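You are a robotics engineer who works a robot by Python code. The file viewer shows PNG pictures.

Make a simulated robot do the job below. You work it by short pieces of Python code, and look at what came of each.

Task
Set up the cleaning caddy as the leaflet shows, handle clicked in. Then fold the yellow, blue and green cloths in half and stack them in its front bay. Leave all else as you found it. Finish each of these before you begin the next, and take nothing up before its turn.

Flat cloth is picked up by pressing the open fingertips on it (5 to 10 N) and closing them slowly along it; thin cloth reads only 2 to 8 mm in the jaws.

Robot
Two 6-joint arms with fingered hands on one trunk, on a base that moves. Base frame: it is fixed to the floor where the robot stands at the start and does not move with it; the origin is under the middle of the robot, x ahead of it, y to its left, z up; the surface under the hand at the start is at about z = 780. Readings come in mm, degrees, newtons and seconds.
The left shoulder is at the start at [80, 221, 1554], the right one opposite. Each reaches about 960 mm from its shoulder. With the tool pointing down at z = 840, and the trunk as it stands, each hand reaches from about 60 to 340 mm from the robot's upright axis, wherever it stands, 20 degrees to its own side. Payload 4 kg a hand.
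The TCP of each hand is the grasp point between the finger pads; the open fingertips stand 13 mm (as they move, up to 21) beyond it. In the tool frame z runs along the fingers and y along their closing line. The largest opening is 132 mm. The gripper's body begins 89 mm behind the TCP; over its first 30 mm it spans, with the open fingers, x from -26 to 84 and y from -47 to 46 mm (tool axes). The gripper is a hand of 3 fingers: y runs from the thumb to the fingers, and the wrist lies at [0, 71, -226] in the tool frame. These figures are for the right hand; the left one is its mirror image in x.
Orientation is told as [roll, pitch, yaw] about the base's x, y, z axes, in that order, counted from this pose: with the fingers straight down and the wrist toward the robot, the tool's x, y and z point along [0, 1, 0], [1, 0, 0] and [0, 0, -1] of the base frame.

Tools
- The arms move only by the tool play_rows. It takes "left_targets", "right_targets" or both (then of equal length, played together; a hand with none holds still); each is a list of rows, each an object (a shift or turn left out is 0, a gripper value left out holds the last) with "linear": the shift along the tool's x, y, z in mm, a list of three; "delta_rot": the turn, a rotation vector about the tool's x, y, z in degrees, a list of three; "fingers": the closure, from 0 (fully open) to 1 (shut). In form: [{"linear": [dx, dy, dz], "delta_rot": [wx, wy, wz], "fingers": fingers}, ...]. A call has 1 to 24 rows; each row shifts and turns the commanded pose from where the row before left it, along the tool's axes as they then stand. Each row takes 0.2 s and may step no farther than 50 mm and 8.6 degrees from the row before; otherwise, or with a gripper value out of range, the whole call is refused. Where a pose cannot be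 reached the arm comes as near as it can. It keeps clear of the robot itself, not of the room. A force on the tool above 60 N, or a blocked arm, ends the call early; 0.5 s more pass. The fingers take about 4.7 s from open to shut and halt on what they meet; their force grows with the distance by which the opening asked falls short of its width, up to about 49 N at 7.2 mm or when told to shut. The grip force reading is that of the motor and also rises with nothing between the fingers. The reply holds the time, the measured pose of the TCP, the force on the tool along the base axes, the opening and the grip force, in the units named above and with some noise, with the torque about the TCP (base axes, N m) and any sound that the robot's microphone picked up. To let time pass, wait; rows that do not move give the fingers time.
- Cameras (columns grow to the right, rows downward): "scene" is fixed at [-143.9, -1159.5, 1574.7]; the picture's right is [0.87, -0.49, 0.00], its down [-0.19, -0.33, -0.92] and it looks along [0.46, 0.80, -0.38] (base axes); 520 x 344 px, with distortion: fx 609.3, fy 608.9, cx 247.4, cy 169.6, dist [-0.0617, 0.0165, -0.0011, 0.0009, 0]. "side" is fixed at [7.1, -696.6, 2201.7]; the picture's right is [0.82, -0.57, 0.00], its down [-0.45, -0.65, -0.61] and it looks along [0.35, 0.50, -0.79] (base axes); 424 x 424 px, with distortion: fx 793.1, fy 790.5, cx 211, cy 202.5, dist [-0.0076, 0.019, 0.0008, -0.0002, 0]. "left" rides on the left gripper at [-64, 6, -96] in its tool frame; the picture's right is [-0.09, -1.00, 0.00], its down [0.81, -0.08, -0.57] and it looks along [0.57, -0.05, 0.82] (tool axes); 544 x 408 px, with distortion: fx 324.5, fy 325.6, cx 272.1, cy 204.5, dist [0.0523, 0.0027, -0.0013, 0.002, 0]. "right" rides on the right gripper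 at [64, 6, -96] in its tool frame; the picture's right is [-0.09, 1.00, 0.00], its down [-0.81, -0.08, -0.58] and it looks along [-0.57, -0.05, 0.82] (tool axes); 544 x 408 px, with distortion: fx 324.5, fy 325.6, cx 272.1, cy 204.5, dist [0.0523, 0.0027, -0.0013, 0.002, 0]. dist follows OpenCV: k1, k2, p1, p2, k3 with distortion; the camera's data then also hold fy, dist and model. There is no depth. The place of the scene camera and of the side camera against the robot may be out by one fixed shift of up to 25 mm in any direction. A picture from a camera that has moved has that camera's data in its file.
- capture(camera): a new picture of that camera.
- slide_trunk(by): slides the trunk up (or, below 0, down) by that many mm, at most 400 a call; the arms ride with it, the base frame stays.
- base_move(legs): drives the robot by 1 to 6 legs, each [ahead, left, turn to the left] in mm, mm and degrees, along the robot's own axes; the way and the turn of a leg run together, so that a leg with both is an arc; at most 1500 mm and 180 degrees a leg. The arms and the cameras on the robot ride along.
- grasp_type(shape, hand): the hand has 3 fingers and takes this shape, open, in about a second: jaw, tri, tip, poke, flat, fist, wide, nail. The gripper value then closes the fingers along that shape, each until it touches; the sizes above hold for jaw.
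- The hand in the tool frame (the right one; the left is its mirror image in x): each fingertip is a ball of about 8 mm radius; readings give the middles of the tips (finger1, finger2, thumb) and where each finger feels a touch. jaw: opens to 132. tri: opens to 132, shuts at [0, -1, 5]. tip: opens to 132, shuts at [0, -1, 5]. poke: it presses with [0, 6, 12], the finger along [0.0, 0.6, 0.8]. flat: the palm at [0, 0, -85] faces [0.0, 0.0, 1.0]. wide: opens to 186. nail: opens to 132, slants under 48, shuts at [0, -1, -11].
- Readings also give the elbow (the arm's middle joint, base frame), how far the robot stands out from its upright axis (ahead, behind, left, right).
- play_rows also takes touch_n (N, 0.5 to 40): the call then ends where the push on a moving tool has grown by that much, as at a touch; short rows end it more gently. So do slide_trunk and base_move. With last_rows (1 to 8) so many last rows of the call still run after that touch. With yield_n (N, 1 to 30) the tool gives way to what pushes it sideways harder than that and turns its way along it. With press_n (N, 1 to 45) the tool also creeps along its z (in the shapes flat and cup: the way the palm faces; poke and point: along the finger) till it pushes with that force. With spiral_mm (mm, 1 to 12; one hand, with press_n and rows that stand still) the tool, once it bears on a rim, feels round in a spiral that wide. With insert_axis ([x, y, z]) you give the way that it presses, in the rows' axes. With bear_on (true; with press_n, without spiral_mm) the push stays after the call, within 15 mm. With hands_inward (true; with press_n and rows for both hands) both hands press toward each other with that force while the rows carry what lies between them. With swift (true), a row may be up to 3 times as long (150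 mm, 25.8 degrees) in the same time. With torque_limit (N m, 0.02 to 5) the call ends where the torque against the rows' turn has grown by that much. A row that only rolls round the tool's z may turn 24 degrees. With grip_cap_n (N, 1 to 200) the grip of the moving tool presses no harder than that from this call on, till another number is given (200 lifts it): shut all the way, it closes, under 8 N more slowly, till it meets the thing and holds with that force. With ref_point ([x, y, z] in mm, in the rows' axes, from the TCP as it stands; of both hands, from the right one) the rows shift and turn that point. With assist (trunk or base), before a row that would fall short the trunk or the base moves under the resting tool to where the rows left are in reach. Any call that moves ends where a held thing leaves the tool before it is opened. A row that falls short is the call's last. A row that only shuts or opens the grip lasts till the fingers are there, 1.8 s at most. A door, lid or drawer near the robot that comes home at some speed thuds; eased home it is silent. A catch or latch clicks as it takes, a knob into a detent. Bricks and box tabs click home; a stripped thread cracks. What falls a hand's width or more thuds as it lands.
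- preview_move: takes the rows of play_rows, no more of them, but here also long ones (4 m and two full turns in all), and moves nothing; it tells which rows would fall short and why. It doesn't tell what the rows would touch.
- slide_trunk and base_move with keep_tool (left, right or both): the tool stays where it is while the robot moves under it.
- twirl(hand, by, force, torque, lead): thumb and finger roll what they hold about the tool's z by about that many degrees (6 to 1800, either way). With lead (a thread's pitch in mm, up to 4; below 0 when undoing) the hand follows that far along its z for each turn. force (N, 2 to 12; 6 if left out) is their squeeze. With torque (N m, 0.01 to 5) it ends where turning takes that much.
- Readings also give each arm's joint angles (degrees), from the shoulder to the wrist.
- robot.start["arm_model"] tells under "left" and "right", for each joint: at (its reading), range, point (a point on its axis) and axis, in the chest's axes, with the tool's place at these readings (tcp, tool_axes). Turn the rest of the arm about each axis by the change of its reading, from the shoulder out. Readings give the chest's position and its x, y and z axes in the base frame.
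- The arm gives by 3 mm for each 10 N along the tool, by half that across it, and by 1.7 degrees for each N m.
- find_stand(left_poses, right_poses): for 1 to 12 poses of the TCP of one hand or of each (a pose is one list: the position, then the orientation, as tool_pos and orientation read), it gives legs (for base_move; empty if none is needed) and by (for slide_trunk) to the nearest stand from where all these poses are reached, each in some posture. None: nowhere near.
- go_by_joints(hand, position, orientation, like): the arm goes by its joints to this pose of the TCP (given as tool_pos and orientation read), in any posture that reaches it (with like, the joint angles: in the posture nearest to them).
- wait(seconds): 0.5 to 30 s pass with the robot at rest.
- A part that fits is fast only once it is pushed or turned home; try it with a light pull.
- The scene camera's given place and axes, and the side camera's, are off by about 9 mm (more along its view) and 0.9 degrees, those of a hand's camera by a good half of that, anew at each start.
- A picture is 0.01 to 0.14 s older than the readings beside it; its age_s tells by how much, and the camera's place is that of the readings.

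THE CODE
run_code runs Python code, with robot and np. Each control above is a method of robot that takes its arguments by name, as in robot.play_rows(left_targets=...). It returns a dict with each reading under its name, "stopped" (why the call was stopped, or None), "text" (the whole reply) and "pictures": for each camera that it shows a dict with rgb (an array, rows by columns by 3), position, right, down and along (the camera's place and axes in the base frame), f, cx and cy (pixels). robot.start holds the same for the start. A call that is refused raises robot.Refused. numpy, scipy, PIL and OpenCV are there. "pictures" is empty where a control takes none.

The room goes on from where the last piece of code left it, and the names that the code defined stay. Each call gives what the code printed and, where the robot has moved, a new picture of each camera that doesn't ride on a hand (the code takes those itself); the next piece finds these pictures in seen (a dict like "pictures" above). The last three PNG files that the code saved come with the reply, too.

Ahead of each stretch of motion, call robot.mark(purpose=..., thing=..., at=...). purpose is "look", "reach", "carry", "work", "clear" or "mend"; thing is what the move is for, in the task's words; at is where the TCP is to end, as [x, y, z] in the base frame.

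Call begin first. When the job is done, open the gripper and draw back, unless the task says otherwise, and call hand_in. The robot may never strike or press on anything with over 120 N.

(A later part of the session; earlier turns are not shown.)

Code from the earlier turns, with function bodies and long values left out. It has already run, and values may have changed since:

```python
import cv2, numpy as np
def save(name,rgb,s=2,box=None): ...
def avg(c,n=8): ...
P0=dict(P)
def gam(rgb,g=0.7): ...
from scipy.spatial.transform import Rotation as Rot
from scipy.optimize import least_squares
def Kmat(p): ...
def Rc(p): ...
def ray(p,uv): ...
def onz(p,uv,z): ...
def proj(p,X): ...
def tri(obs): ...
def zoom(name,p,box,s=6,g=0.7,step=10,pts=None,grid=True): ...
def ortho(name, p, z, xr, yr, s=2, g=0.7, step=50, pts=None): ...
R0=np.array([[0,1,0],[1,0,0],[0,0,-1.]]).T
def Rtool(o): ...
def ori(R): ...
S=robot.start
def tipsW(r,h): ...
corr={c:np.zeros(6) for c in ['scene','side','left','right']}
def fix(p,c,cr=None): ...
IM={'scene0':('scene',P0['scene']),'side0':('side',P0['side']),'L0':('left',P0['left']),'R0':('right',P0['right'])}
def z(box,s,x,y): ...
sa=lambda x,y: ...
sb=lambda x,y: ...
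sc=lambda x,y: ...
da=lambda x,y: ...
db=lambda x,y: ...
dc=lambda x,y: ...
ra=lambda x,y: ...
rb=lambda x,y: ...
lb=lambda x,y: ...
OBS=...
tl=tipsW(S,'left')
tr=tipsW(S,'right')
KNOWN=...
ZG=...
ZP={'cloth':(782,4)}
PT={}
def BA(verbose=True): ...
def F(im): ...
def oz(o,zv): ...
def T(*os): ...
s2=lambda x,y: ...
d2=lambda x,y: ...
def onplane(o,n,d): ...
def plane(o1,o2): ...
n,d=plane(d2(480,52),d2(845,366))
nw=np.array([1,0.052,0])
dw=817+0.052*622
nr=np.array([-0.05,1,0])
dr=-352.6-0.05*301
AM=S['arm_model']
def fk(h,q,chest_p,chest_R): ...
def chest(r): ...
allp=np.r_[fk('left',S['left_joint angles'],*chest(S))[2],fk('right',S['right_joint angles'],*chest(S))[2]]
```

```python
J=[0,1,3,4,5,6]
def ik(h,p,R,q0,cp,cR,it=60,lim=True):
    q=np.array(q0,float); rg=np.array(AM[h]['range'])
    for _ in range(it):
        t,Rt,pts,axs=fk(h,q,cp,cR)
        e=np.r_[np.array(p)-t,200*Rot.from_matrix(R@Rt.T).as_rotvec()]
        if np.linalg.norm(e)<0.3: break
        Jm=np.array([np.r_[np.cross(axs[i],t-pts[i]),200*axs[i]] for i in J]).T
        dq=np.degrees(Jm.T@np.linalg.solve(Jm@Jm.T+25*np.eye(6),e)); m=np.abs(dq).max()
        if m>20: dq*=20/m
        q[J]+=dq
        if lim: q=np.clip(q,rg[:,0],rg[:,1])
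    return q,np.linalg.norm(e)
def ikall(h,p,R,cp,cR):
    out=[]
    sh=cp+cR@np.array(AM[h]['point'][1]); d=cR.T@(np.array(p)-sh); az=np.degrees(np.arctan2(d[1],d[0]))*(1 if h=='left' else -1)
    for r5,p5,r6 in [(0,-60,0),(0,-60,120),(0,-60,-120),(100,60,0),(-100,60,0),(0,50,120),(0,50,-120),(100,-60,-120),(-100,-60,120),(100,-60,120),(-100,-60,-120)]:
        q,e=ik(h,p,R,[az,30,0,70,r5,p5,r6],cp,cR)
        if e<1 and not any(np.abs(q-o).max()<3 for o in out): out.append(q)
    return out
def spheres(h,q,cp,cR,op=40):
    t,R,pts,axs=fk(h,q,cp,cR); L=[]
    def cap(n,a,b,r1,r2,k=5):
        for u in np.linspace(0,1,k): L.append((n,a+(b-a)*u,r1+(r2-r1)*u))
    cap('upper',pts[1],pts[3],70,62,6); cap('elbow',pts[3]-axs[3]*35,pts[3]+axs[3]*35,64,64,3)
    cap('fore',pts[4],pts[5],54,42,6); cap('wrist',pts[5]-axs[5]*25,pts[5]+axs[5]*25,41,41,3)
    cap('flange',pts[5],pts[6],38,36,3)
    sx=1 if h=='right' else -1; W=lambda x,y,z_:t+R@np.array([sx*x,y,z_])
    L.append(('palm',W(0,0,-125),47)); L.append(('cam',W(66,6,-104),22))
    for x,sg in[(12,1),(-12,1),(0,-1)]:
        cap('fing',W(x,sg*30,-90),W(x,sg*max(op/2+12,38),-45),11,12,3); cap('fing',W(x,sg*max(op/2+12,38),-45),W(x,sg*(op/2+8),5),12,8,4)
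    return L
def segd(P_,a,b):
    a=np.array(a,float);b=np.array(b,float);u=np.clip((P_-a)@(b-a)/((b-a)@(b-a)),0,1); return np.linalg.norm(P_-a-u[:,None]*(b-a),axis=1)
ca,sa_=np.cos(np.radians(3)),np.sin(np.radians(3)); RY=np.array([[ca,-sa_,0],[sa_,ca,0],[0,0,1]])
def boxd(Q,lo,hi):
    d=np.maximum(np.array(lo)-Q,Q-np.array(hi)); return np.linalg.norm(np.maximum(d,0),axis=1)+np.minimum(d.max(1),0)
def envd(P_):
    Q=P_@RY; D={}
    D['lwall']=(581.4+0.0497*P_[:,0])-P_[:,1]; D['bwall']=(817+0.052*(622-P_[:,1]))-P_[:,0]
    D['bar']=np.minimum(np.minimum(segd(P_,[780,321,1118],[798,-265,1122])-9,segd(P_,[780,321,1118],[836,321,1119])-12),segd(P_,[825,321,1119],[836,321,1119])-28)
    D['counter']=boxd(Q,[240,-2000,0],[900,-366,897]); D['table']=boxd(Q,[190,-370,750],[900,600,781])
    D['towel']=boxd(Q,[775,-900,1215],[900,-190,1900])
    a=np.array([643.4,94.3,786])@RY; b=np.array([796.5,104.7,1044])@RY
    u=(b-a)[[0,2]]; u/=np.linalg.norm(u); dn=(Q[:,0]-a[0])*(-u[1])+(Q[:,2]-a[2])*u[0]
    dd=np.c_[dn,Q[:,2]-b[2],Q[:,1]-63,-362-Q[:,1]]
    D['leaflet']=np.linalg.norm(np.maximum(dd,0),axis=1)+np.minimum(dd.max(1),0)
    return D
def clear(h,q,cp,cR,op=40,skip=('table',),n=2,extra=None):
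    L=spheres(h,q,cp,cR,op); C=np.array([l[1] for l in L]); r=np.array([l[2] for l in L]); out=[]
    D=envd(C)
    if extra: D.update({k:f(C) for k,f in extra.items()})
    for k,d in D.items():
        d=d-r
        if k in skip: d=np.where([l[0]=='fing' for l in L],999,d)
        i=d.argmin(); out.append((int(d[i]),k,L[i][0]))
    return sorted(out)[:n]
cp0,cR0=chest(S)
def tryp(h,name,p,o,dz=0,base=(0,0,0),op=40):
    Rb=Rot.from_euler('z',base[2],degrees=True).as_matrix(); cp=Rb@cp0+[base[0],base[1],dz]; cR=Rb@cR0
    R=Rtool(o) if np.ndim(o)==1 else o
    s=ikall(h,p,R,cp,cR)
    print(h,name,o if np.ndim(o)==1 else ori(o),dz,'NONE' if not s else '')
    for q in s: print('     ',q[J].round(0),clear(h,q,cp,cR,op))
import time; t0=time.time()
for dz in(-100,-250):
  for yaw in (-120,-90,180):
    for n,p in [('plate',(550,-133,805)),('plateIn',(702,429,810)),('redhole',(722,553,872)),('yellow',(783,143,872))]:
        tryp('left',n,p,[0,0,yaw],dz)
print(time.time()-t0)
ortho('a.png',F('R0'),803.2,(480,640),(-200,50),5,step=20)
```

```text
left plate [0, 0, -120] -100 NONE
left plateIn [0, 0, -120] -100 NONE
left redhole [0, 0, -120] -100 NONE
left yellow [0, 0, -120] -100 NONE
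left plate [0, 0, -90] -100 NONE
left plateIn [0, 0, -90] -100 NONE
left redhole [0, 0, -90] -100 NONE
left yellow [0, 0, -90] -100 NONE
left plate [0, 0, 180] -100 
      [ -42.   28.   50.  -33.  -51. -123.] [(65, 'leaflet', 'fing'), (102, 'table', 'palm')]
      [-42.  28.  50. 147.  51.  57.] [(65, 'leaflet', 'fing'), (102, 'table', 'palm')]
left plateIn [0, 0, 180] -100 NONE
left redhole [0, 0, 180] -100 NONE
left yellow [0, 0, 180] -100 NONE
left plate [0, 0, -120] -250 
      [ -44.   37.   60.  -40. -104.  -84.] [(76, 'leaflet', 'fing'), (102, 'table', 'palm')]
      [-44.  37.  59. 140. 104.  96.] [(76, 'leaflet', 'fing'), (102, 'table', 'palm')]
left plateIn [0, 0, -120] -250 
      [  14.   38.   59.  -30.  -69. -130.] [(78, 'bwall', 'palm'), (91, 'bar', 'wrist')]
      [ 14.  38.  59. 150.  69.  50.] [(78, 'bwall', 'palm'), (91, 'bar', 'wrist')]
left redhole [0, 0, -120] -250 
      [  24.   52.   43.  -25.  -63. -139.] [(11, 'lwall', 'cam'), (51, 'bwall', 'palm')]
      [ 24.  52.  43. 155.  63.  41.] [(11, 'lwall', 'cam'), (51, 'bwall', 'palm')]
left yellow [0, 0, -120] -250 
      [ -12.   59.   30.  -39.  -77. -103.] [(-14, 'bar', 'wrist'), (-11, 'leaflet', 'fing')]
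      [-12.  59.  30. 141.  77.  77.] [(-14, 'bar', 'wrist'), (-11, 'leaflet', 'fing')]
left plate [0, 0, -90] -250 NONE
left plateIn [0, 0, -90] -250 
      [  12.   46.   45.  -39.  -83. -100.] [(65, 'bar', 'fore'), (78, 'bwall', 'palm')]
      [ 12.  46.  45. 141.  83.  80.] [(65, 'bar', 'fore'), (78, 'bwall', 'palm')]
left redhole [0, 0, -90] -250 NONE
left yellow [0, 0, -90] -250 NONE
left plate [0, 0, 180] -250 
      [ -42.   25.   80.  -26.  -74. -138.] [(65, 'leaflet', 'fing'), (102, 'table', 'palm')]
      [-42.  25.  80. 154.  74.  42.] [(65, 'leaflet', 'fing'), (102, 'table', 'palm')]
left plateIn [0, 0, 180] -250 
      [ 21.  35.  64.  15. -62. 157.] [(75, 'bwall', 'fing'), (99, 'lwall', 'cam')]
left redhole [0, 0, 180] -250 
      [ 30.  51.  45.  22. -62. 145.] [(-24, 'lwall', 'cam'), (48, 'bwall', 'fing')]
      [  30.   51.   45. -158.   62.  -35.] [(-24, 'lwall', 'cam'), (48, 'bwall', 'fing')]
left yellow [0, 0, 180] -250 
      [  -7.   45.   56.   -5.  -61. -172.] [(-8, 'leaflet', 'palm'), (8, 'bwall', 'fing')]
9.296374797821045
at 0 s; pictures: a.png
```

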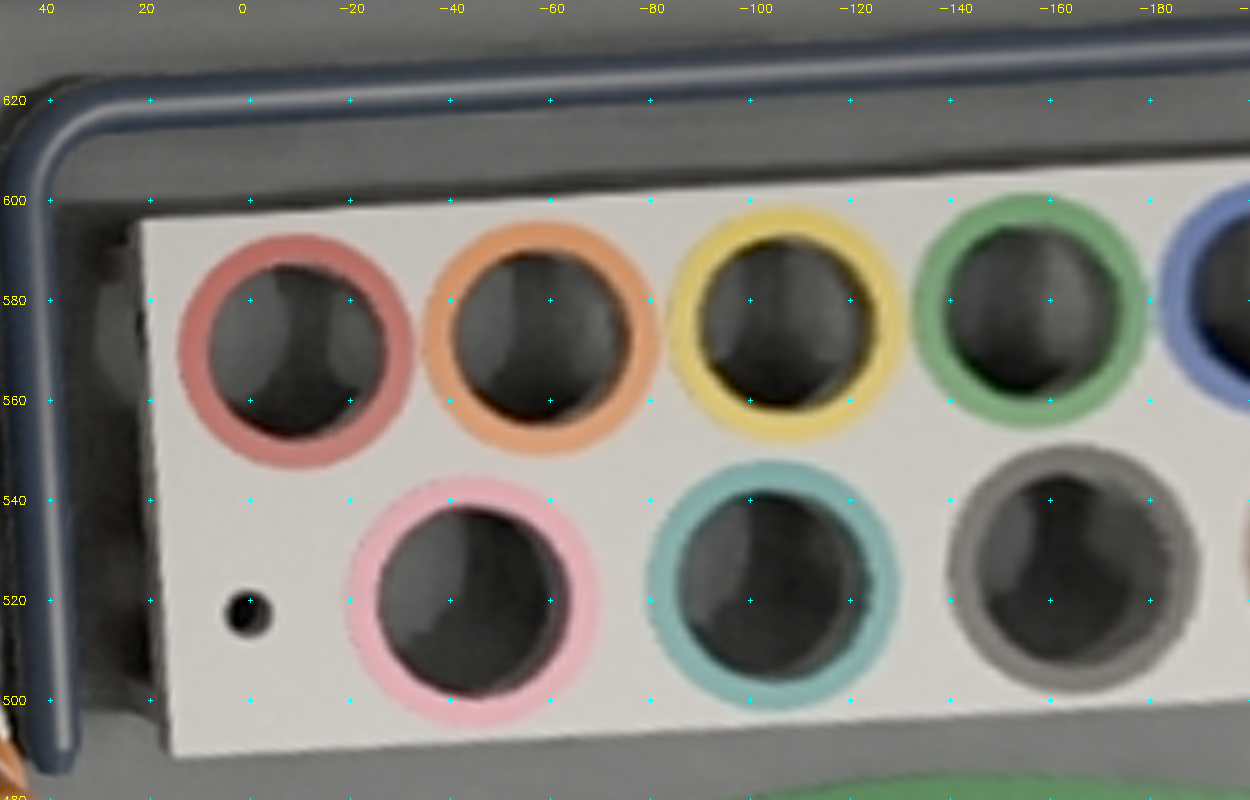

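```python
ST={'r':S}
def cur(h): r=ST['r']; return np.array(r[h+'_tool_pos'],float),Rtool(r[h+'_orientation'])
def asR(o): return Rtool(o) if np.ndim(o)==1 else np.array(o)
def path(h,wps,start=None,sm=0.4,n=None,w=38.):
    # wps: (pos, ori, speed mm/s); smooth rows
    p,R=start if start else cur(h); Ps=[p];Q=[Rot.from_matrix(R)];ts=[0.]
    for wp in wps:
        p2=np.array(wp[0],float); q2=Rot.from_matrix(asR(wp[1])) if wp[1] is not None else Q[-1]
        ts.append(ts[-1]+max(np.linalg.norm(p2-Ps[-1])/wp[2],np.degrees((q2*Q[-1].inv()).magnitude())/w,0.02)); Ps.append(p2);Q.append(q2)
    from scipy.spatial.transform import Slerp
    Tt=ts[-1]+sm; N=int(np.ceil(Tt/0.2)) if n is None else n
    sl=Slerp(ts,Rot.concatenate(Q)); Ps=np.array(Ps); out=[]
    for t in np.linspace(0,Tt,N+1)[1:]:
        tt=np.clip(t-np.linspace(0,sm,11),0,ts[-1])
        out.append((np.array([np.interp(tt,ts,Ps[:,i]).mean() for i in range(3)]),sl(tt).mean().as_matrix()))
    return out
def rows(h,poses,fing=None,start=None):
    p,R=start if start else cur(h); out=[]
    for i,(p2,R2) in enumerate(poses):
        r={'linear':(R.T@(p2-p)).round(3).tolist(),'delta_rot':np.degrees(Rot.from_matrix(R.T@R2).as_rotvec()).round(3).tolist()}
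        f=fing[i] if isinstance(fing,(list,np.ndarray)) else fing
        if f is not None: r['fingers']=float(f)
        out.append(r); p,R=p2,R2
    return out
def sim(h,poses,q0=None,ch=None,op=40,show=True,extra=None):
    r=ST['r']; q=np.array(r[h+'_joint angles'] if q0 is None else q0,float); cp,cR=ch if ch else chest(r); worst={}; Qs=[]; emax=0
    for i,(p,R) in enumerate(poses):
        q,e=ik(h,p,R,q,cp,cR); Qs.append(q); emax=max(emax,e)
        for d,k,part in clear(h,q,cp,cR,op,n=9,extra=extra):
            if k not in worst or d<worst[k][0]: worst[k]=(d,k,part,i)
    Qs=np.array(Qs)
    if show: print(h,len(poses),'rows; ik err %.1f'%emax,'end',Qs[-1][J].round(0),'min',Qs[:,J].min(0).round(0),'max',Qs[:,J].max(0).round(0),'\n   ',sorted(worst.values())[:4])
    return Qs[-1]
def rep(r,hs=('left',)):
    ST['r']=r
    print('t=%.1f'%r['clock'],'stopped:',r['stopped'],{k:r[k] for k in r if 'sound' in k or 'heard' in k})
    for h in hs: print(' ',h,r[h+'_tool_pos'],r[h+'_orientation'],'F',r[h+'_force'],'T',r[h+'_ft_torque'],'w',r[h+'_gripper_width'],'g',r[h+'_finger_force'],'q',r[h+'_joint angles'])
    known=set(S.keys())
    ex={k:v for k,v in r.items() if k not in known}
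    if ex: print('  extra',ex)
    other=[l for l in r['text'].split('\n') if l.split(':')[0] not in r]
    if other: print('  text',other)
    return r
def play(L=None,R_=None,fl=None,fr=None,**kw):
    a={}
    if L is not None: a['left_targets']=rows('left',L,fl)
    if R_ is not None: a['right_targets']=rows('right',R_,fr)
    n=max(len(v) for v in a.values()); hs=[k.split('_')[0] for k in a]
    k=int(np.ceil(n/24)); cuts=np.linspace(0,n,k+1).round().astype(int)
    for i in range(k):
        r=robot.play_rows(**{kk:v[cuts[i]:cuts[i+1]] for kk,v in a.items()},**kw); ST['r']=r
        if r['stopped']: break
    return rep(r,hs)
def snap(c,name=None,n=4):
    p=avg(c,n)
    if name: IM[name]=(c,p)
    return fix(p,c)
def occl(h,q,cp,cR,targets):
    L=spheres(h,q,cp,cR,132); C=np.array([l[1] for l in L]); r=np.array([l[2] for l in L])
    return {c:[int((segd(C,F(c+'0')['position'],t)-r).min()) for t in targets] for c in('scene','side')}
tg=[(480,570,800),(490,270,800),(750,580,820),(770,280,820),(700,150,850),(550,-133,800)]
cpl=cp0+[0,0,-280]
for p,o in [((150,-560,1100),(0,0,-75)),((100,-600,1080),(0,0,-85)),((200,-480,1100),(0,0,-60)),((100,-520,1050),(0,0,-85))]:
    q,e=ik('right',p,Rtool(o),[70,30,0,60,0,-100,0],cp0,cR0); print(p,q[J],round(e,1),clear('right',q,cpl,cR0,132),occl('right',q,cpl,cR0,tg))
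for dz in (0,-280):
    tryp('left','via',(520,380,980),[0,0,-90],dz); tryp('left','via',(520,380,980),[0,-20,-90],dz)
for n,p,o in [('plate',(551,-135,803),[0,0,-130.5]),('plate',(551,-135,920),[0,0,-130.5]),('plateIn',(702,427,806),[0,0,-130.5]),('plateIn',(702,427,930),[0,0,-130.5]),('red',(722,553,872),[0,0,-120]),('jar',(672,519,835),[0,0,-87]),('jar',(682,339,835),[0,0,-87])]: tryp('left',n,p,o,-280)
```

```text
(150, -560, 1100) [  58.9   15.7  137.   -50.  -115.   -35.5] 430.2 [(24, 'counter', 'elbow'), (80, 'table', 'elbow')] {'scene': [16, 23, 13, -16, -28, -5], 'side': [248, 180, 339, 316, 288, 175]}
(100, -600, 1080) [  85.3   15.3  122.1   -4.8 -115.    -5.1] 336.7 [(71, 'counter', 'elbow'), (100, 'table', 'elbow')] {'scene': [37, 67, 130, 110, 100, 46], 'side': [248, 180, 339, 316, 288, 229]}
(200, -480, 1100) [  36.1   12.5  137.9  -74.5 -115.   -53.3] 432.0 [(42, 'counter', 'elbow'), (71, 'table', 'elbow')] {'scene': [11, 30, 19, -26, -25, -15], 'side': [248, 180, 339, 311, 258, 72]}
(100, -520, 1050) [  85.4    2.   130.2   -1.9 -115.    -2.2] 308.8 [(83, 'table', 'elbow'), (99, 'counter', 'elbow')] {'scene': [46, 79, 157, 147, 138, 88], 'side': [248, 180, 339, 316, 288, 229]}
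left via [0, 0, -90] 0 
      [  11.   10.   88.  -39.  -89. -104.] [(177, 'lwall', 'fing'), (207, 'bar', 'palm')]
      [ 11.  10.  88. 141.  89.  76.] [(177, 'lwall', 'fing'), (208, 'bar', 'palm')]
left via [0, -20, -90] 0 
      [  21.   14.   85.  -19.  -92. -113.] [(137, 'lwall', 'palm'), (217, 'bar', 'wrist')]
      [ 21.  14.  85. 161.  92.  67.] [(137, 'lwall', 'palm'), (217, 'bar', 'wrist')]
left via [0, 0, -90] -280 NONE
left via [0, -20, -90] -280 NONE
left plate [0, 0, -130.5] -280 
      [ -44.   35.   67.  -41. -102.  -96.] [(71, 'leaflet', 'fing'), (100, 'table', 'palm')]
      [-44.  35.  67. 139. 102.  84.] [(71, 'leaflet', 'fing'), (100, 'table', 'palm')]
left plate [0, 0, -130.5] -280 
      [ -44.   40.   78.  -45. -114. -107.] [(130, 'leaflet', 'fing'), (165, 'counter', 'fing')]
      [-44.  40.  78. 135. 114.  73.] [(131, 'leaflet', 'fing'), (165, 'counter', 'fing')]
left plateIn [0, 0, -130.5] -280 
      [  15.   36.   66.  -23.  -69. -144.] [(78, 'bwall', 'palm'), (100, 'bar', 'wrist')]
      [ 15.  37.  66. 157.  69.  36.] [(78, 'bwall', 'palm'), (100, 'bar', 'wrist')]
left plateIn [0, 0, -130.5] -280 
      [  15.   42.   77.  -22.  -85. -150.] [(68, 'bar', 'wrist'), (78, 'bwall', 'palm')]
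      [ 15.  42.  77. 158.  85.  30.] [(68, 'bar', 'wrist'), (78, 'bwall', 'palm')]
left red [0, 0, -120] -280 
      [  24.   53.   47.  -24.  -68. -141.] [(11, 'lwall', 'cam'), (51, 'bwall', 'palm')]
      [ 24.  53.  47. 156.  68.  39.] [(11, 'lwall', 'cam'), (51, 'bwall', 'palm')]
left jar [0, 0, -87] -280 
      [  21.   46.   54.  -38.  -86. -110.] [(45, 'lwall', 'fing'), (100, 'bwall', 'wrist')]
      [ 21.  46.  54. 142.  86.  70.] [(45, 'lwall', 'fing'), (100, 'bwall', 'wrist')]
left jar [0, 0, -87] -280 
      [   4.   39.   66.  -41. -101. -101.] [(59, 'bar', 'wrist'), (102, 'bwall', 'palm')]
      [  4.  39.  66. 139. 100.  79.] [(59, 'bar', 'wrist'), (102, 'bwall', 'palm')]
at 0 s; pictures: none, as the robot has not moved
```

```python
cpl=cp0+[0,0,-220]
for q in [(70,15,0,75,0,-90,0),(60,5,0,85,0,-90,0),(80,15,0,70,0,-100,0),(75,30,0,50,0,-110,0),(50,-10,0,95,0,-90,0)]:
    p,R,pts,_=fk('right',q,cp0,cR0); print(q,p,ori(R),clear('right',q,cpl,cR0,132),occl('right',q,cpl,cR0,tg))
def try1(h,name,p,o,dzs,q0,base=(0,0,0),op=40):
    Rb=Rot.from_euler('z',base[2],degrees=True).as_matrix()
    for dz in dzs:
        cp=Rb@cp0+[base[0],base[1],dz]; cR=Rb@cR0
        q,e=ik(h,p,asR(o),q0,cp,cR); print(name,o if np.ndim(o)==1 else '',dz,q[J].round(0),'ERR %.0f'%e if e>1 else '',clear(h,q,cp,cR,op))
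qg=[0,40,0,60,-30,-80,-120]
for n,p,o in [('via',(540,380,960),[0,0,-100]),('plate',(551,-135,803),[0,0,-130.5]),('plate',(551,-135,940),[0,0,-130.5]),('plateIn',(702,427,800),[0,0,-130.5]),('red',(722,553,870),[0,0,-120]),('jar',(672,519,830),[0,0,-87]),('green',(258,-18,872),[0,0,-160]),('orange',(502,81,872),[0,0,-140]),('blue',(798,215,872),[0,0,-170]),('redb',(715,144,872),[0,0,-160])]: try1('left',n,p,o,(-170,-200,-230),qg)
```

```text
(70, 15, 0, 75, 0, -90, 0) [ 273.8 -753.3  945.7] [  0. -40. -70.] [(-60, 'counter', 'cam'), (137, 'table', 'fore')] {'scene': [15, 61, 133, 198, 198, 124], 'side': [208, 152, 300, 285, 261, 214]}
(60, 5, 0, 85, 0, -90, 0) [ 331.7 -656.8  927.9] [  0. -40. -60.] [(-109, 'counter', 'cam'), (97, 'table', 'fore')] {'scene': [27, 82, 148, 223, 216, 107], 'side': [208, 152, 300, 285, 261, 219]}
(80, 15, 0, 70, 0, -100, 0) [ 167.2 -715.6  900. ] [  0. -25. -80.] [(27, 'counter', 'cam'), (147, 'table', 'fore')] {'scene': [22, 72, 140, 208, 210, 169], 'side': [208, 152, 300, 285, 261, 218]}
(75, 30, 0, 50, 0, -110, 0) [ 214.6 -723.2  917.3] [  0. -10. -75.] [(-20, 'counter', 'cam'), (194, 'table', 'elbow')] {'scene': [0, 34, 107, 157, 147, 97], 'side': [208, 152, 300, 285, 261, 203]}
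(50, -10, 0, 95, 0, -90, 0) [ 325.  -512.8  885.5] [  0. -35. -50.] [(-113, 'counter', 'fing'), (53, 'table', 'cam')] {'scene': [59, 131, 179, 239, 220, 96], 'side': [208, 152, 300, 285, 261, 219]}
via [0, 0, -100] -170 [  11.   17.  105.  -38. -102. -126.]  [(179, 'lwall', 'fing'), (190, 'bar', 'palm')]
via [0, 0, -100] -200 [  11.   19.  107.  -38. -106. -129.]  [(167, 'table', 'elbow'), (179, 'lwall', 'fing')]
via [0, 0, -100] -230 [  11.   22.  109.  -39. -109. -132.]  [(144, 'table', 'elbow'), (179, 'lwall', 'fing')]
plate [0, 0, -130.5] -170 [-44.  37.  46. -40. -87. -83.]  [(71, 'leaflet', 'fing'), (100, 'table', 'palm')]
plate [0, 0, -130.5] -200 [-44.  36.  54. -40. -92. -87.]  [(71, 'leaflet', 'fing'), (100, 'table', 'palm')]
plate [0, 0, -130.5] -230 [-44.  35.  60. -40. -96. -90.]  [(71, 'leaflet', 'fing'), (100, 'table', 'palm')]
plate [0, 0, -130.5] -170 [ -44.   36.   71.  -42. -105.  -98.]  [(141, 'leaflet', 'fing'), (169, 'counter', 'fing')]
plate [0, 0, -130.5] -200 [ -44.   37.   74.  -42. -108. -101.]  [(141, 'leaflet', 'fing'), (169, 'counter', 'fing')]
plate [0, 0, -130.5] -230 [ -44.   39.   76.  -43. -111. -104.]  [(141, 'leaflet', 'fing'), (169, 'counter', 'fing')]
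plateIn [0, 0, -130.5] -170 [  15.   38.   43.  -28.  -50. -133.]  [(78, 'bwall', 'palm'), (97, 'table', 'palm')]
plateIn [0, 0, -130.5] -200 [  15.   37.   51.  -26.  -56. -137.]  [(78, 'bwall', 'palm'), (97, 'table', 'palm')]
plateIn [0, 0, -130.5] -230 [  15.   36.   57.  -25.  -61. -140.]  [(78, 'bwall', 'palm'), (97, 'table', 'palm')]
red [0, 0, -120] -170 [  24.   65.    4.  -36.  -40. -122.] ERR 4 [(13, 'lwall', 'cam'), (55, 'bwall', 'palm')]
red [0, 0, -120] -200 [  24.   55.   30.  -28.  -53. -133.]  [(11, 'lwall', 'cam'), (51, 'bwall', 'palm')]
red [0, 0, -120] -230 [  24.   53.   38.  -26.  -59. -137.]  [(11, 'lwall', 'cam'), (51, 'bwall', 'palm')]
jar [0, 0, -87] -170 [ 21.  51.  24. -42. -67. -94.]  [(45, 'lwall', 'fing'), (103, 'bwall', 'palm')]
jar [0, 0, -87] -200 [  21.   47.   37.  -39.  -74. -100.]  [(45, 'lwall', 'fing'), (103, 'bwall', 'palm')]
jar [0, 0, -87] -230 [  21.   46.   45.  -39.  -79. -104.]  [(45, 'lwall', 'fing'), (103, 'bwall', 'wrist')]
green [0, 0, -160] -170 [ -67.  -13.  124.  -41. -104. -106.]  [(169, 'table', 'palm'), (243, 'lwall', 'elbow')]
green [0, 0, -160] -200 [ -67.  -12.  128.  -42. -108. -110.]  [(149, 'table', 'elbow'), (253, 'lwall', 'elbow')]
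green [0, 0, -160] -230 [ -67.   -9.  132.  -44. -112. -114.]  [(118, 'table', 'elbow'), (265, 'lwall', 'elbow')]
orange [0, 0, -140] -170 [ -27.    6.  104.  -36.  -91. -120.]  [(136, 'leaflet', 'fing'), (169, 'table', 'palm')]
orange [0, 0, -140] -200 [ -27.    7.  108.  -36.  -95. -123.]  [(136, 'leaflet', 'fing'), (142, 'table', 'elbow')]
orange [0, 0, -140] -230 [ -27.    9.  111.  -37.  -99. -126.]  [(114, 'table', 'elbow'), (136, 'leaflet', 'fing')]
blue [0, 0, -170] -170 [  -2.   50.   33.  -11.  -45. -163.]  [(-9, 'bwall', 'fing'), (5, 'bar', 'wrist')]
blue [0, 0, -170] -200 [  -2.   49.   42.  -10.  -51. -165.]  [(-9, 'bwall', 'fing'), (6, 'bar', 'wrist')]
blue [0, 0, -170] -230 [  -2.   48.   47.   -9.  -56. -166.]  [(-9, 'bwall', 'fing'), (6, 'bar', 'wrist')]
redb [0, 0, -160] -170 [ -10.   32.   65.  -21.  -64. -146.]  [(14, 'leaflet', 'palm'), (76, 'bar', 'flange')]
redb [0, 0, -160] -200 [ -10.   33.   70.  -20.  -68. -148.]  [(14, 'leaflet', 'palm'), (76, 'bar', 'flange')]
redb [0, 0, -160] -230 [ -10.   34.   73.  -20.  -72. -150.]  [(14, 'leaflet', 'palm'), (76, 'bar', 'flange')]
at 0 s; pictures: none, as the robot has not moved
```

```python
qa=np.array(S['right_joint angles']); qb=np.array([30,36,0,58,0,-112,0.]); qc=np.array([88,28,0,64,0,-110,0.])
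def bez(u): return (1-u)**2*qa+2*u*(1-u)*qb+u*u*qc
us=np.linspace(0,1,25)[1:]; ee=np.cumsum(np.minimum(1,np.minimum(np.arange(1,25),np.arange(24,0,-1))/2.5)); ee/=ee[-1]
off=cur('right')[0]-fk('right',qa,cp0,cR0)[0]
PR=[]
for u in ee:
    p,R,_,_=fk('right',bez(u),cp0,cR0); PR.append((p+off*(1-u),R))
print(np.array([p for p,_ in PR])[::3],PR[-1][0],ori(PR[-1][1]))
rr=rows('right',PR); print(max(np.linalg.norm(r['linear']) for r in rr),max(np.linalg.norm(r['delta_rot']) for r in rr))
PL=path('left',[((430,490,930),(0,0,-15),80),((540,380,960),(0,0,-100),80)],n=24)
sim('left',PL,op=132); sim('right',PR,op=132)
print(clear('right',qc,cp0+[0,0,-210],cR0,132))
print(robot.preview_move(left_targets=rows('left',PL),right_targets=rr)['text'])
```

```text
[[ 574.6   70.9 1004. ]
 [ 647.1  -69.8 1003.4]
 [ 674.7 -237.4 1003.6]
 [ 649.1 -405.  1003.2]
 [ 574.5 -555.7 1001.6]
 [ 460.  -675.9  997.9]
 [ 318.  -756.1  992. ]
 [ 162.6 -791.   983.5]] [  99.9 -792.1  979.4] [  0. -22. -88.]
56.86253220706936 4.9853479316894225
left 24 rows; ik err 0.3 end [  11.   12.   83.  -37.  -80. -110.] min [  11.   12.   53.  -40. -114. -110.] max [ 39.  24.  83. -25. -80. -41.] 
    [(1, 'lwall', 'wrist', 0), (185, 'table', 'palm', 0), (190, 'bar', 'palm', 23), (242, 'bwall', 'palm', 23)]
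right 24 rows; ik err 0.1 end [  88.   28.   64.   -0. -110.    0.] min [ -27.   28.   33.   -0. -114.    0.] max [  88.   47.   64.   20. -110.   31.] 
    [(32, 'leaflet', 'fing', 5), (44, 'towel', 'wrist', 4), (55, 'counter', 'fing', 18), (59, 'bar', 'fing', 6)]
[(93, 'counter', 'cam'), (209, 'table', 'elbow')]
every row is in reach
left fingertips at the last pose, as now bent (base frame): [[514.0, 308.0, 956.0], [538.0, 304.0, 956.0], [552.0, 453.0, 957.0]]
right fingertips at the last pose, as now bent (base frame): [[112.0, -863.0, 1002.0], [88.0, -864.0, 1002.0], [96.0, -725.0, 947.0]]
at 0 s; pictures: scene, side
```

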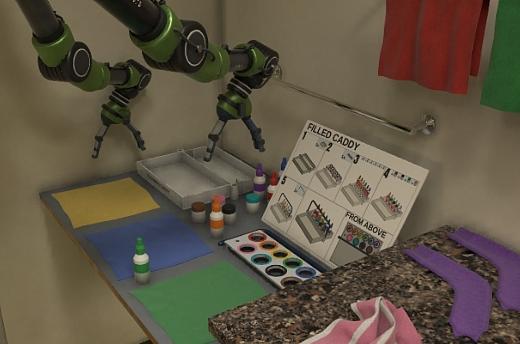

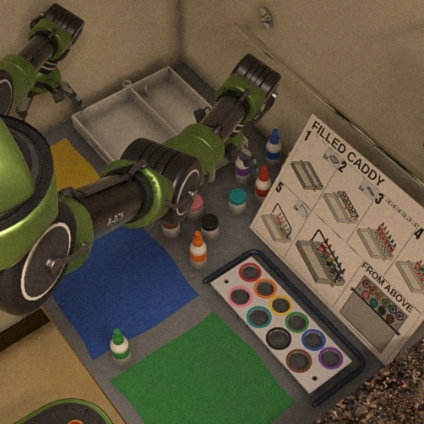

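```python
for wps in [
 [((400,-130,960),(0,-8,10),220),((210,-380,960),(0,-18,-45),220),((70,-560,920),(0,-14,-90),220)],
 [((380,-130,950),(0,-12,15),220),((170,-400,950),(0,-25,-55),220),((60,-600,920),(0,-18,-92),220)],
 [((430,-150,1000),(0,-18,10),220),((280,-470,1010),(0,-30,-50),220),((70,-650,950),(0,-22,-90),220)]]:
    PR=path('right',wps,n=24); qc=sim('right',PR,op=132)
    print(clear('right',qc,cp0+[0,0,-210],cR0,132),occl('right',qc,cp0+[0,0,-210],cR0,tg))
    rr=rows('right',PR); print(max(np.linalg.norm(r['linear']) for r in rr),max(np.linalg.norm(r['delta_rot']) for r in rr))
```

```text
right 24 rows; ik err 100.3 end [  92.   -4.   97.   -1. -115.   -2.] min [ -29.  -28.   38.   -4. -115.  -11.] max [  92.   44.  123.   20. -115.   32.] 
    [(71, 'counter', 'fing', 16), (106, 'leaflet', 'fing', 1), (132, 'bar', 'wrist', 0), (169, 'bwall', 'wrist', 0)]
[(111, 'counter', 'cam'), (142, 'table', 'elbow')] {'scene': [50, 114, 169, 252, 258, 202], 'side': [202, 148, 293, 280, 257, 218]}
39.499250689095355 6.822494411870192
right 24 rows; ik err 85.8 end [  93.   -1.   93.   -0. -115.   -1.] min [ -29.  -35.   39.   -3. -115.  -13.] max [  93.   44.  124.   20. -106.   32.] 
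    [(66, 'counter', 'fing', 13), (107, 'leaflet', 'fing', 0), (133, 'bar', 'wrist', 0), (171, 'bwall', 'wrist', 0)]
[(121, 'counter', 'cam'), (144, 'table', 'elbow')] {'scene': [46, 109, 165, 247, 252, 210], 'side': [202, 148, 293, 280, 257, 218]}
42.44347885129116 7.330844767146553
right 24 rows; ik err 94.5 end [  91.    4.   92.   -0. -115.   -2.] min [ -29.  -19.   39.   -1. -115.   -6.] max [  91.   44.  125.   20. -115.   32.] 
    [(63, 'counter', 'fing', 13), (105, 'leaflet', 'fing', 1), (134, 'bar', 'wrist', 0), (170, 'bwall', 'wrist', 0)]
[(112, 'counter', 'elbow'), (149, 'table', 'elbow')] {'scene': [42, 101, 159, 239, 242, 186], 'side': [202, 148, 293, 280, 257, 218]}
41.54500853291524 7.176145831851524
at 0 s; pictures: none, as the robot has not moved
```

```python
from scipy.optimize import minimize
def jp(x,u): 
    qb=np.array([x[0],x[1],0,x[2],x[3],x[4],x[5]]); qc=np.array([x[6],x[7],0,x[8],0,x[9],0]); return (1-u)**2*qa+2*u*(1-u)*qb+u*u*qc
heap=lambda C:boxd(C,[280,-700,800],[480,-450,965])
def cost(x):
    us=np.linspace(0,1,13); c=0; last=None
    for u in us:
        q=jp(x,u); p,R,_,_=fk('right',q,cp0,cR0)
        if last is not None: c+=np.linalg.norm(p-last[0])+2*np.degrees(Rot.from_matrix(R@last[1].T).magnitude())
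        last=(p,R)
        c+=5*sum(max(0,60-d[0]) for d in clear('right',q,cp0,cR0,132,n=4,extra={'heap':heap}))+5*max(0,900-p[2])*(p[1]>-420)+(30*max(0,-112-q[5]) if u>0.1 else 0)
        c+=3*max(0,330-np.hypot(p[0],p[1]))
    c+=5*max(0,70-clear('right',q,cp0+[0,0,-210],cR0,132)[0][0])+5*max(0,800-p[2])
    return c
x0=np.array([30,20,70,0,-110,0,88,10,80,-110.])
sol=minimize(cost,x0,method='Powell',options={'maxfev':900,'xtol':0.5,'ftol':1e-3}); print(sol.x,sol.fun,cost(x0))
PR=[]
for u in ee:
    p,R,_,_=fk('right',jp(sol.x,u),cp0,cR0); PR.append((p+off*(1-u),R))
print(np.array([np.r_[p,ori(R)] for p,R in PR])[1::2])
qc=sim('right',PR,op=132,extra={'heap':heap}); print(clear('right',qc,cp0+[0,0,-210],cR0,132),occl('right',qc,cp0+[0,0,-210],cR0,tg))
rr=rows('right',PR); print(max(np.linalg.norm(r['linear']) for r in rr),max(np.linalg.norm(r['delta_rot']) for r in rr))
```

```text
[  29.7    7.7  106.5  -60.2 -103.1   85.    83.5   26.2   81.  -105.5] 1461.0608839566419 5241.587584123617
[[ 609.7   -2.   998.5   -7.7   -8.6   -9.4]
 [ 652.7 -156.6 1007.2  -16.8  -22.4  -23.2]
 [ 651.6 -302.5 1028.7  -22.5  -34.5  -35.6]
 [ 616.7 -430.4 1054.1  -26.   -44.1  -46.6]
 [ 559.7 -536.7 1077.6  -27.9  -51.   -56.2]
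 [ 490.9 -621.8 1095.4  -28.7  -55.   -64.3]
 [ 418.1 -688.8 1106.   -28.5  -56.2  -70.7]
 [ 347.  -741.3 1108.5  -26.8  -55.   -75.7]
 [ 281.1 -782.5 1103.7  -23.1  -51.7  -79.5]
 [ 223.4 -814.8 1094.3  -16.7  -47.4  -82. ]
 [ 175.6 -839.7 1085.5   -7.3  -43.3  -83.3]
 [ 151.8 -851.5 1083.9    0.   -41.7  -83.5]]
right 24 rows; ik err 0.3 end [  84.   26.   81.   -0. -105.   -0.] min [ -27.   20.   35.  -26. -114.   -0.] max [  84.   46.   88.   17. -105.   53.] 
    [(56, 'heap', 'fing', 10), (58, 'leaflet', 'fing', 2), (68, 'bar', 'fing', 4), (79, 'towel', 'wrist', 3)]
[(70, 'counter', 'cam'), (195, 'table', 'elbow')] {'scene': [16, 56, 126, 184, 176, 97], 'side': [202, 148, 293, 280, 257, 210]}
82.29503793668243 11.897369583231413
at 0 s; pictures: none, as the robot has not moved
```

```python
for wps in [
 [((430,-110,960),(0,0,60),200),((200,-380,930),(0,0,55),200),((70,-520,900),(0,0,20),200)],
 [((450,-110,960),(0,-15,55),200),((190,-400,940),(0,-15,45),200),((70,-540,900),(0,0,15),200)],
 [((450,-110,960),(0,0,-65),200),((200,-400,940),(0,0,-140),200),((80,-540,900),(0,0,-175),200)],
 ]:
    PR=path('right',wps,n=24,w=45); qc=sim('right',PR,op=132,extra={'heap':heap})
    print(clear('right',qc,cp0+[0,0,-210],cR0,132),occl('right',qc,cp0+[0,0,-210],cR0,tg))
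    rr=rows('right',PR); print(max(np.linalg.norm(r['linear']) for r in rr),max(np.linalg.norm(r['delta_rot']) for r in rr))
    print(robot.preview_move(right_targets=rr)['text'].split('right fingertips')[0])
```

```text
right 24 rows; ik err 109.9 end [ 78. -15. 102. -40. -82. -94.] min [ -29.  -29.   35.  -40. -115.  -95.] max [ 78.  46. 117.  19. -82.  30.] 
    [(25, 'counter', 'fing', 17), (73, 'heap', 'fing', 19), (98, 'leaflet', 'fing', 2), (130, 'bar', 'wrist', 0)]
[(69, 'counter', 'wrist'), (124, 'table', 'fore')] {'scene': [65, 139, 184, 271, 277, 188], 'side': [202, 148, 293, 280, 257, 218]}
37.33402026302552 8.400012976180454
right hand would fall short: row 1, 2, 3, 4, 5, 6, 7, 8, 9, 10, 11, 12, 13, 14, 15, 16, 17, 18, 19, 20, 21, 22, 23, 24 (row 1: joint 5 at its end (1 is at the shoulder); short by 8.0 mm and 2.0 degrees; another posture of the arm reaches the last pose; with assist the robot looks for a place from which the rows are in reach)

right 24 rows; ik err 77.4 end [ 79. -11.  98. -40. -85. -91.] min [ -29.  -28.   37.  -40. -115. -100.] max [ 79.  45. 120.  19. -85.  30.] 
    [(24, 'counter', 'fing', 13), (64, 'heap', 'fing', 19), (100, 'leaflet', 'fing', 1), (132, 'bar', 'wrist', 0)]
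[(69, 'counter', 'wrist'), (123, 'table', 'fore')] {'scene': [59, 129, 178, 264, 271, 188], 'side': [202, 148, 293, 280, 257, 218]}
37.97849852219016 8.544704910059798
right hand would fall short: row 1, 2, 3, 4, 5, 6, 7, 8, 9, 10, 11, 12, 13, 14, 15, 16, 17, 18, 19, 20, 21, 22, 23, 24 (row 1: joint 5 at its end (1 is at the shoulder); short by 9.0 mm and 2.0 degrees; another posture of the arm reaches the last pose; with assist the robot looks for a place from which the rows are in reach)

right 24 rows; ik err 21.3 end [102.  -7.  95.  38. -99.  75.] min [ -29.  -25.   37.   22. -115.   34.] max [102.  45. 116.  40. -99.  85.] 
    [(28, 'counter', 'fing', 18), (52, 'heap', 'fing', 19), (108, 'leaflet', 'fing', 0), (130, 'bar', 'wrist', 0)]
[(98, 'counter', 'fing'), (141, 'table', 'elbow')] {'scene': [52, 118, 171, 255, 263, 250], 'side': [202, 148, 293, 280, 257, 218]}
39.20767510322437 8.822011788702167
right hand would fall short: row 1, 2, 3, 4, 5, 6, 7, 8, 9, 10, 11, 12, 13, 14, 15, 16, 17, 18, 19, 20 (row 1: joint 5 at its end (1 is at the shoulder); short by 7.0 mm and 2.0 degrees; another posture of the arm reaches the last pose; with assist the robot looks for a place from which the rows are in reach)
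at 0 s; pictures: scene, side
```

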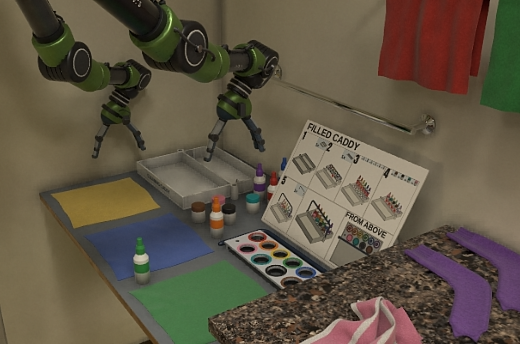

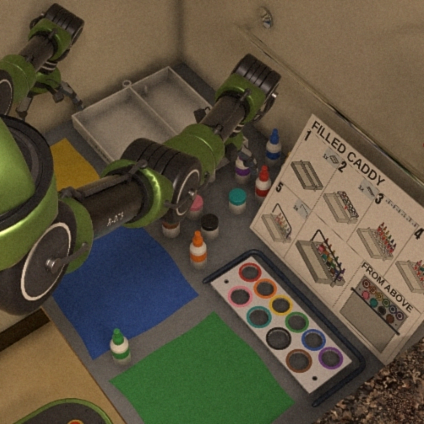

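```python
from scipy.interpolate import CubicSpline
def jpath(h,qs,n=24,ch=None):
    r=ST['r']; cp,cR=ch if ch else chest(r); q0=np.array(r[h+'_joint angles'],float)
    Qs=np.array([q0]+[np.insert(np.array(q,float),2,0) for q in qs]); cs=CubicSpline(np.linspace(0,1,len(Qs)),Qs,bc_type='natural')
    u=np.linspace(0,1,121); fs=[fk(h,cs(a),cp,cR)[:2] for a in u]
    s=np.r_[0,np.cumsum([max(np.linalg.norm(a[0]-b[0])/50,np.degrees(Rot.from_matrix(a[1]@b[1].T).magnitude())/8.6) for a,b in zip(fs[1:],fs)])]
    e=np.cumsum(np.minimum(1,np.minimum(np.arange(1,n+1),np.arange(n,0,-1))/2.)); e/=e[-1]
    off=cur(h)[0]-fs[0][0]; out=[]
    for a in e:
        p,R=fk(h,cs(np.interp(a*s[-1],s,u)),cp,cR)[:2]; out.append((p+off*(1-a),R))
    return out
PR=jpath('right',[(-12,14,80,33,-109,58),(38,-24,116,36,-108,72),(102,-10,98,30,-100,68)])
print(np.array([np.r_[p,ori(R)] for p,R in PR])[1::2])
qc=sim('right',PR,op=132,extra={'heap':heap}); print(clear('right',qc,cp0+[0,0,-210],cR0,132),occl('right',qc,cp0+[0,0,-210],cR0,tg))
rr=rows('right',PR); print(max(np.linalg.norm(r['linear']) for r in rr),max(np.linalg.norm(r['delta_rot']) for r in rr))
_pm=robot.preview_move
def pv(L=None,R_=None):
    a={}
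    if L is not None: a['left_targets']=rows('left',L)[:24]
    if R_ is not None: a['right_targets']=rows('right',R_)[:24]
    print('preview:',[l for l in robot.preview_move(**a)['text'].split('\n') if 'fingertips at' not in l])
pv(PL,PR)
```

```text
[[ 567.    66.5  989.4    2.4   -3.7  -10.9]
 [ 558.    13.3  973.1    5.5   -5.6  -26.1]
 [ 524.9  -64.   956.1    6.5   -5.   -41. ]
 [ 473.9 -136.8  943.1    5.5   -3.7  -54. ]
 [ 409.7 -199.3  937.1    3.6   -2.5  -67.4]
 [ 339.6 -248.1  938.5    1.2   -1.5  -82.3]
 [ 283.2 -282.2  942.3   -0.9   -1.2  -97.5]
 [ 246.2 -317.4  941.    -2.    -1.6 -112.9]
 [ 216.7 -366.4  931.3   -2.    -2.8 -128.3]
 [ 175.8 -428.3  916.7   -1.2   -4.4 -143.6]
 [ 112.4 -489.2  902.8    0.    -6.4 -158.4]
 [  54.3 -522.3  895.5    0.9   -7.8 -168.2]]
right 24 rows; ik err 0.1 end [ 102.  -10.   98.   30. -100.   68.] min [ -28.  -25.   37.   22. -114.   35.] max [ 102.   45.  116.   36. -100.   73.] 
    [(12, 'counter', 'fing', 18), (47, 'heap', 'cam', 18), (98, 'leaflet', 'fing', 1), (128, 'bar', 'wrist', 0)]
[(118, 'counter', 'fing'), (140, 'table', 'elbow')] {'scene': [54, 120, 173, 258, 266, 257], 'side': [202, 148, 293, 280, 257, 218]}
44.962192706761975 7.710325349815013
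preview: ["right hand would fall short: row 17 (row 17: the arm would meet the robot's body; short by 25.0 mm and 7.0 degrees; another posture of the arm reaches the last pose; with assist the robot looks for a place from which the rows are in reach)"]
at 0 s; pictures: scene, side
```

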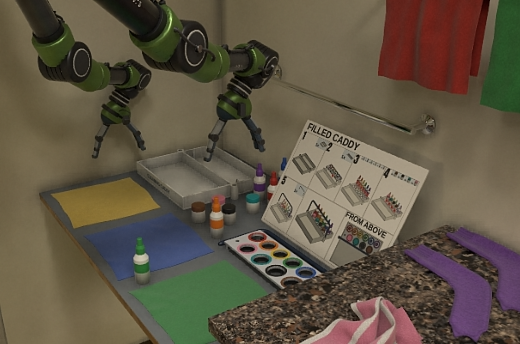

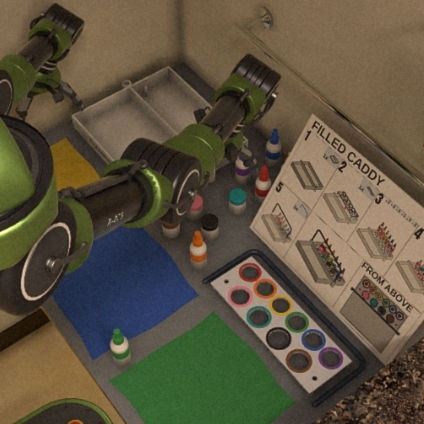

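```python
PR=jpath('right',[(-2,22,76,33,-110,60),(45,6,98,38,-110,76),(98,4,95,34,-104,72)])
print(np.array([np.r_[p,ori(R)] for p,R in PR])[1::2])
qc=sim('right',PR,op=132,extra={'heap':heap}); print(clear('right',qc,cp0+[0,0,-210],cR0,132),occl('right',qc,cp0+[0,0,-210],cR0,tg))
rr=rows('right',PR); print(max(np.linalg.norm(r['linear']) for r in rr),max(np.linalg.norm(r['delta_rot']) for r in rr))
PL=path('left',[((425,490,930),(0,0,-18),80),((540,380,960),(0,0,-100),80)],n=24)
sim('left',PL,op=132)
pv(PL,PR)
```

```text
[[ 584.7   47.3  997.4    1.7   -3.4  -11.7]
 [ 603.3  -18.6  995.     4.6   -6.1  -27.7]
 [ 605.9  -98.1  997.6    7.1   -6.9  -44. ]
 [ 590.6 -188.6 1001.4    8.3   -6.3  -60.2]
 [ 558.8 -277.6 1003.9    8.2   -5.2  -75.4]
 [ 513.2 -360.5 1005.     7.5   -4.3  -90. ]
 [ 455.9 -435.9 1004.1    6.7   -3.8 -104.4]
 [ 389.4 -503.2 1000.5    6.2   -3.7 -118.4]
 [ 314.7 -560.9  994.1    6.2   -4.2 -132. ]
 [ 231.7 -605.6  985.6    6.5   -5.  -144.9]
 [ 141.9 -633.8  975.8    6.9   -6.1 -157.1]
 [  71.9 -642.2  968.2    7.3   -7.  -166.1]]
right 24 rows; ik err 0.1 end [  98.    4.   95.   34. -104.   72.] min [ -28.    4.   36.   21. -114.   34.] max [  98.   46.   99.   38. -104.   77.] 
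    [(1, 'heap', 'fing', 19), (66, 'counter', 'fing', 20), (80, 'leaflet', 'fing', 3), (111, 'towel', 'wrist', 4)]
[(109, 'counter', 'fing'), (152, 'table', 'elbow')] {'scene': [45, 106, 163, 243, 247, 201], 'side': [202, 148, 293, 280, 257, 218]}
47.363800290939494 8.122022592925976
left 24 rows; ik err 0.1 end [  11.   12.   83.  -37.  -80. -110.] min [  11.   12.   53.  -40. -113. -110.] max [ 39.  24.  83. -26. -80. -41.] 
    [(1, 'lwall', 'wrist', 0), (185, 'table', 'palm', 0), (190, 'bar', 'palm', 23), (242, 'bwall', 'palm', 23)]
preview: ['every row is in reach']
at 0 s; pictures: scene, side
```

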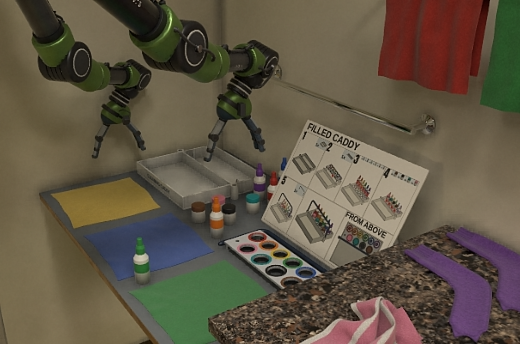

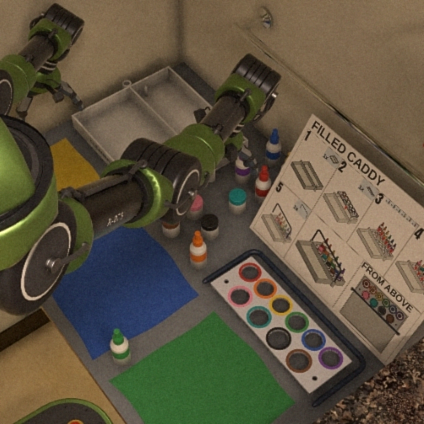

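```python
PR=jpath('right',[(-2,24,76,33,-111,62),(45,12,97,38,-111,82),(98,11,96,36,-108,79)])
qc=sim('right',PR,op=132,extra={'heap':heap}); print(PR[-1][0],ori(PR[-1][1]),clear('right',qc,cp0+[0,0,-210],cR0,132))
rr=rows('right',PR); mx=(max(np.linalg.norm(r['linear']) for r in rr),max(np.linalg.norm(r['delta_rot']) for r in rr)); print(mx)
t=robot.preview_move(left_targets=rows('left',PL),right_targets=rr)['text']; print(t.split('\n')[0])
if 'every row' in t and mx[0]<50 and mx[1]<8.6:
    robot.mark(purpose='reach',thing='caddy insert',at=[551,-135,803])
    r=rep(robot.grasp_type(shape='tri',hand='left')); print(r['left_fingertips'])
    r=play(PL,PR,fl=0.55); print(r['left_fingertips'],r['chest position'])
    snap('left','L1',8); snap('right','R1',4); snap('side','side1',8); snap('scene','scene1',8)
    zoom('a.png',F('L1'),(0,0,544,408),2,step=20,g=0.55); zoom('b.png',F('R1'),(0,0,544,408),1,step=40,g=0.55); zoom('c.png',F('side1'),(40,40,330,290),4)
```

```text
right 24 rows; ik err 0.1 end [  98.   11.   96.   36. -108.   79.] min [ -27.   11.   36.   21. -114.   34.] max [  98.   46.   98.   38. -108.   83.] 
    [(51, 'heap', 'fing', 19), (81, 'leaflet', 'fing', 2), (105, 'towel', 'wrist', 4), (109, 'bar', 'fing', 3)]
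[  68.  -687.6 1027.4] [   8.4   -6.5 -169.3] [(115, 'counter', 'fing'), (165, 'table', 'elbow')]
(np.float64(50.074825820965174), np.float64(8.588023754042602))
every row is in reach
at 0 s; pictures: scene, side
```

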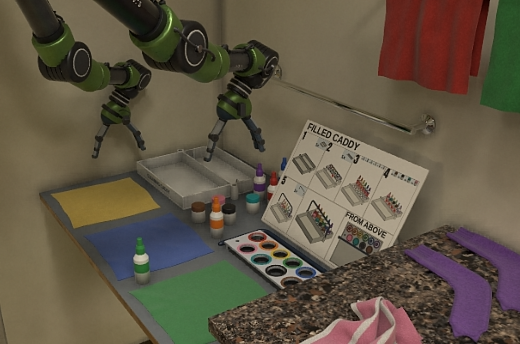

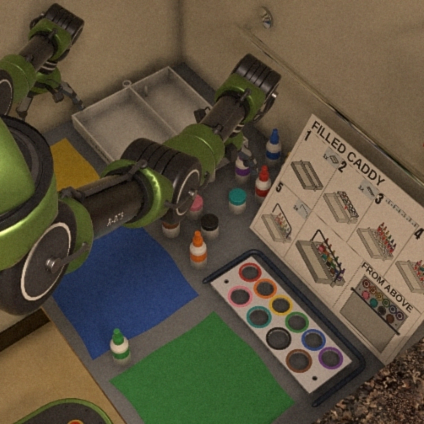

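```python
PR=jpath('right',[(-2,24,76,33,-111,62),(44,12,97,38,-111,81),(94,10,96,36,-108,78)])
qc=sim('right',PR,op=132,extra={'heap':heap}); print(PR[-1][0],ori(PR[-1][1]),clear('right',qc,cp0+[0,0,-210],cR0,132))
rr=rows('right',PR); mx=(max(np.linalg.norm(r['linear']) for r in rr),max(np.linalg.norm(r['delta_rot']) for r in rr)); print(mx)
t=robot.preview_move(left_targets=rows('left',PL),right_targets=rr)['text']; print(t.split('\n')[0])
if 'every row' in t and mx[0]<49.7 and mx[1]<8.5:
    robot.mark(purpose='reach',thing='caddy insert',at=[551,-135,803])
    r=rep(robot.grasp_type(shape='tri',hand='left')); print(r['left_fingertips'])
    r=play(PL,PR,fl=0.55); print(r['left_fingertips'],r['chest position'])
    snap('left','L1',8); snap('right','R1',4); snap('side','side1',8); snap('scene','scene1',8)
    zoom('a.png',F('L1'),(0,0,544,408),2,step=20,g=0.55); zoom('b.png',F('R1'),(0,0,544,408),1,step=40,g=0.55); zoom('c.png',F('side1'),(40,40,330,290),4)
```

```text
right 24 rows; ik err 0.1 end [  94.   10.   96.   36. -108.   78.] min [ -28.   10.   36.   21. -114.   34.] max [  94.   46.   98.   38. -108.   82.] 
    [(44, 'heap', 'fing', 20), (80, 'leaflet', 'fing', 3), (105, 'towel', 'wrist', 4), (109, 'bar', 'fing', 4)]
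[ 101.6 -679.6 1019.6] [   8.    -6.3 -164.5] [(82, 'counter', 'fing'), (159, 'table', 'elbow')]
(np.float64(48.54979674519761), np.float64(8.3257718561104))
every row is in reach
t=0.9 stopped: None {}
  left [406.5, 545.6, 886.3] [-0.1, 0.1, 0.0] F [0.1, -0.5, -0.3] T [0.08, 0.03, -0.01] w 131.8 g 0.1 q [39.3, 23.5, 0.0, 53.9, -25.4, -108.5, -40.7]
[[-12.0, 74.0, 4.9], [11.4, 73.4, 5.0], [0.1, -74.7, 3.9]]
t=7.0 stopped: None {}
  left [538.7, 378.7, 961.5] [0.2, 0.0, -100.1] F [0.0, 0.2, 0.1] T [-0.03, 0.0, -0.01] w 59.4 g 0.0 q [11.4, 11.0, 0.0, 84.4, -37.2, -80.5, -109.9]
  right [100.0, -681.5, 1018.1] [7.6, -6.2, -164.4] F [0.7, 0.6, -0.3] T [-0.09, 0.1, -0.02] w 131.8 g 0.0 q [94.4, 10.4, 0.0, 95.3, 36.1, -108.4, 77.7]
  extra {"left joints allow a turn about the tool's z of": [50.0, -60.0], "right joints allow a turn about the tool's z of": [90.0, -10.0]}
[[-11.6, 38.5, 5.1], [12.4, 38.1, 5.5], [-0.4, -39.6, 3.2]] [2.2, -1.2, 1554.3]
at 7 s; pictures: scene, side, a.png, b.png, c.png
```

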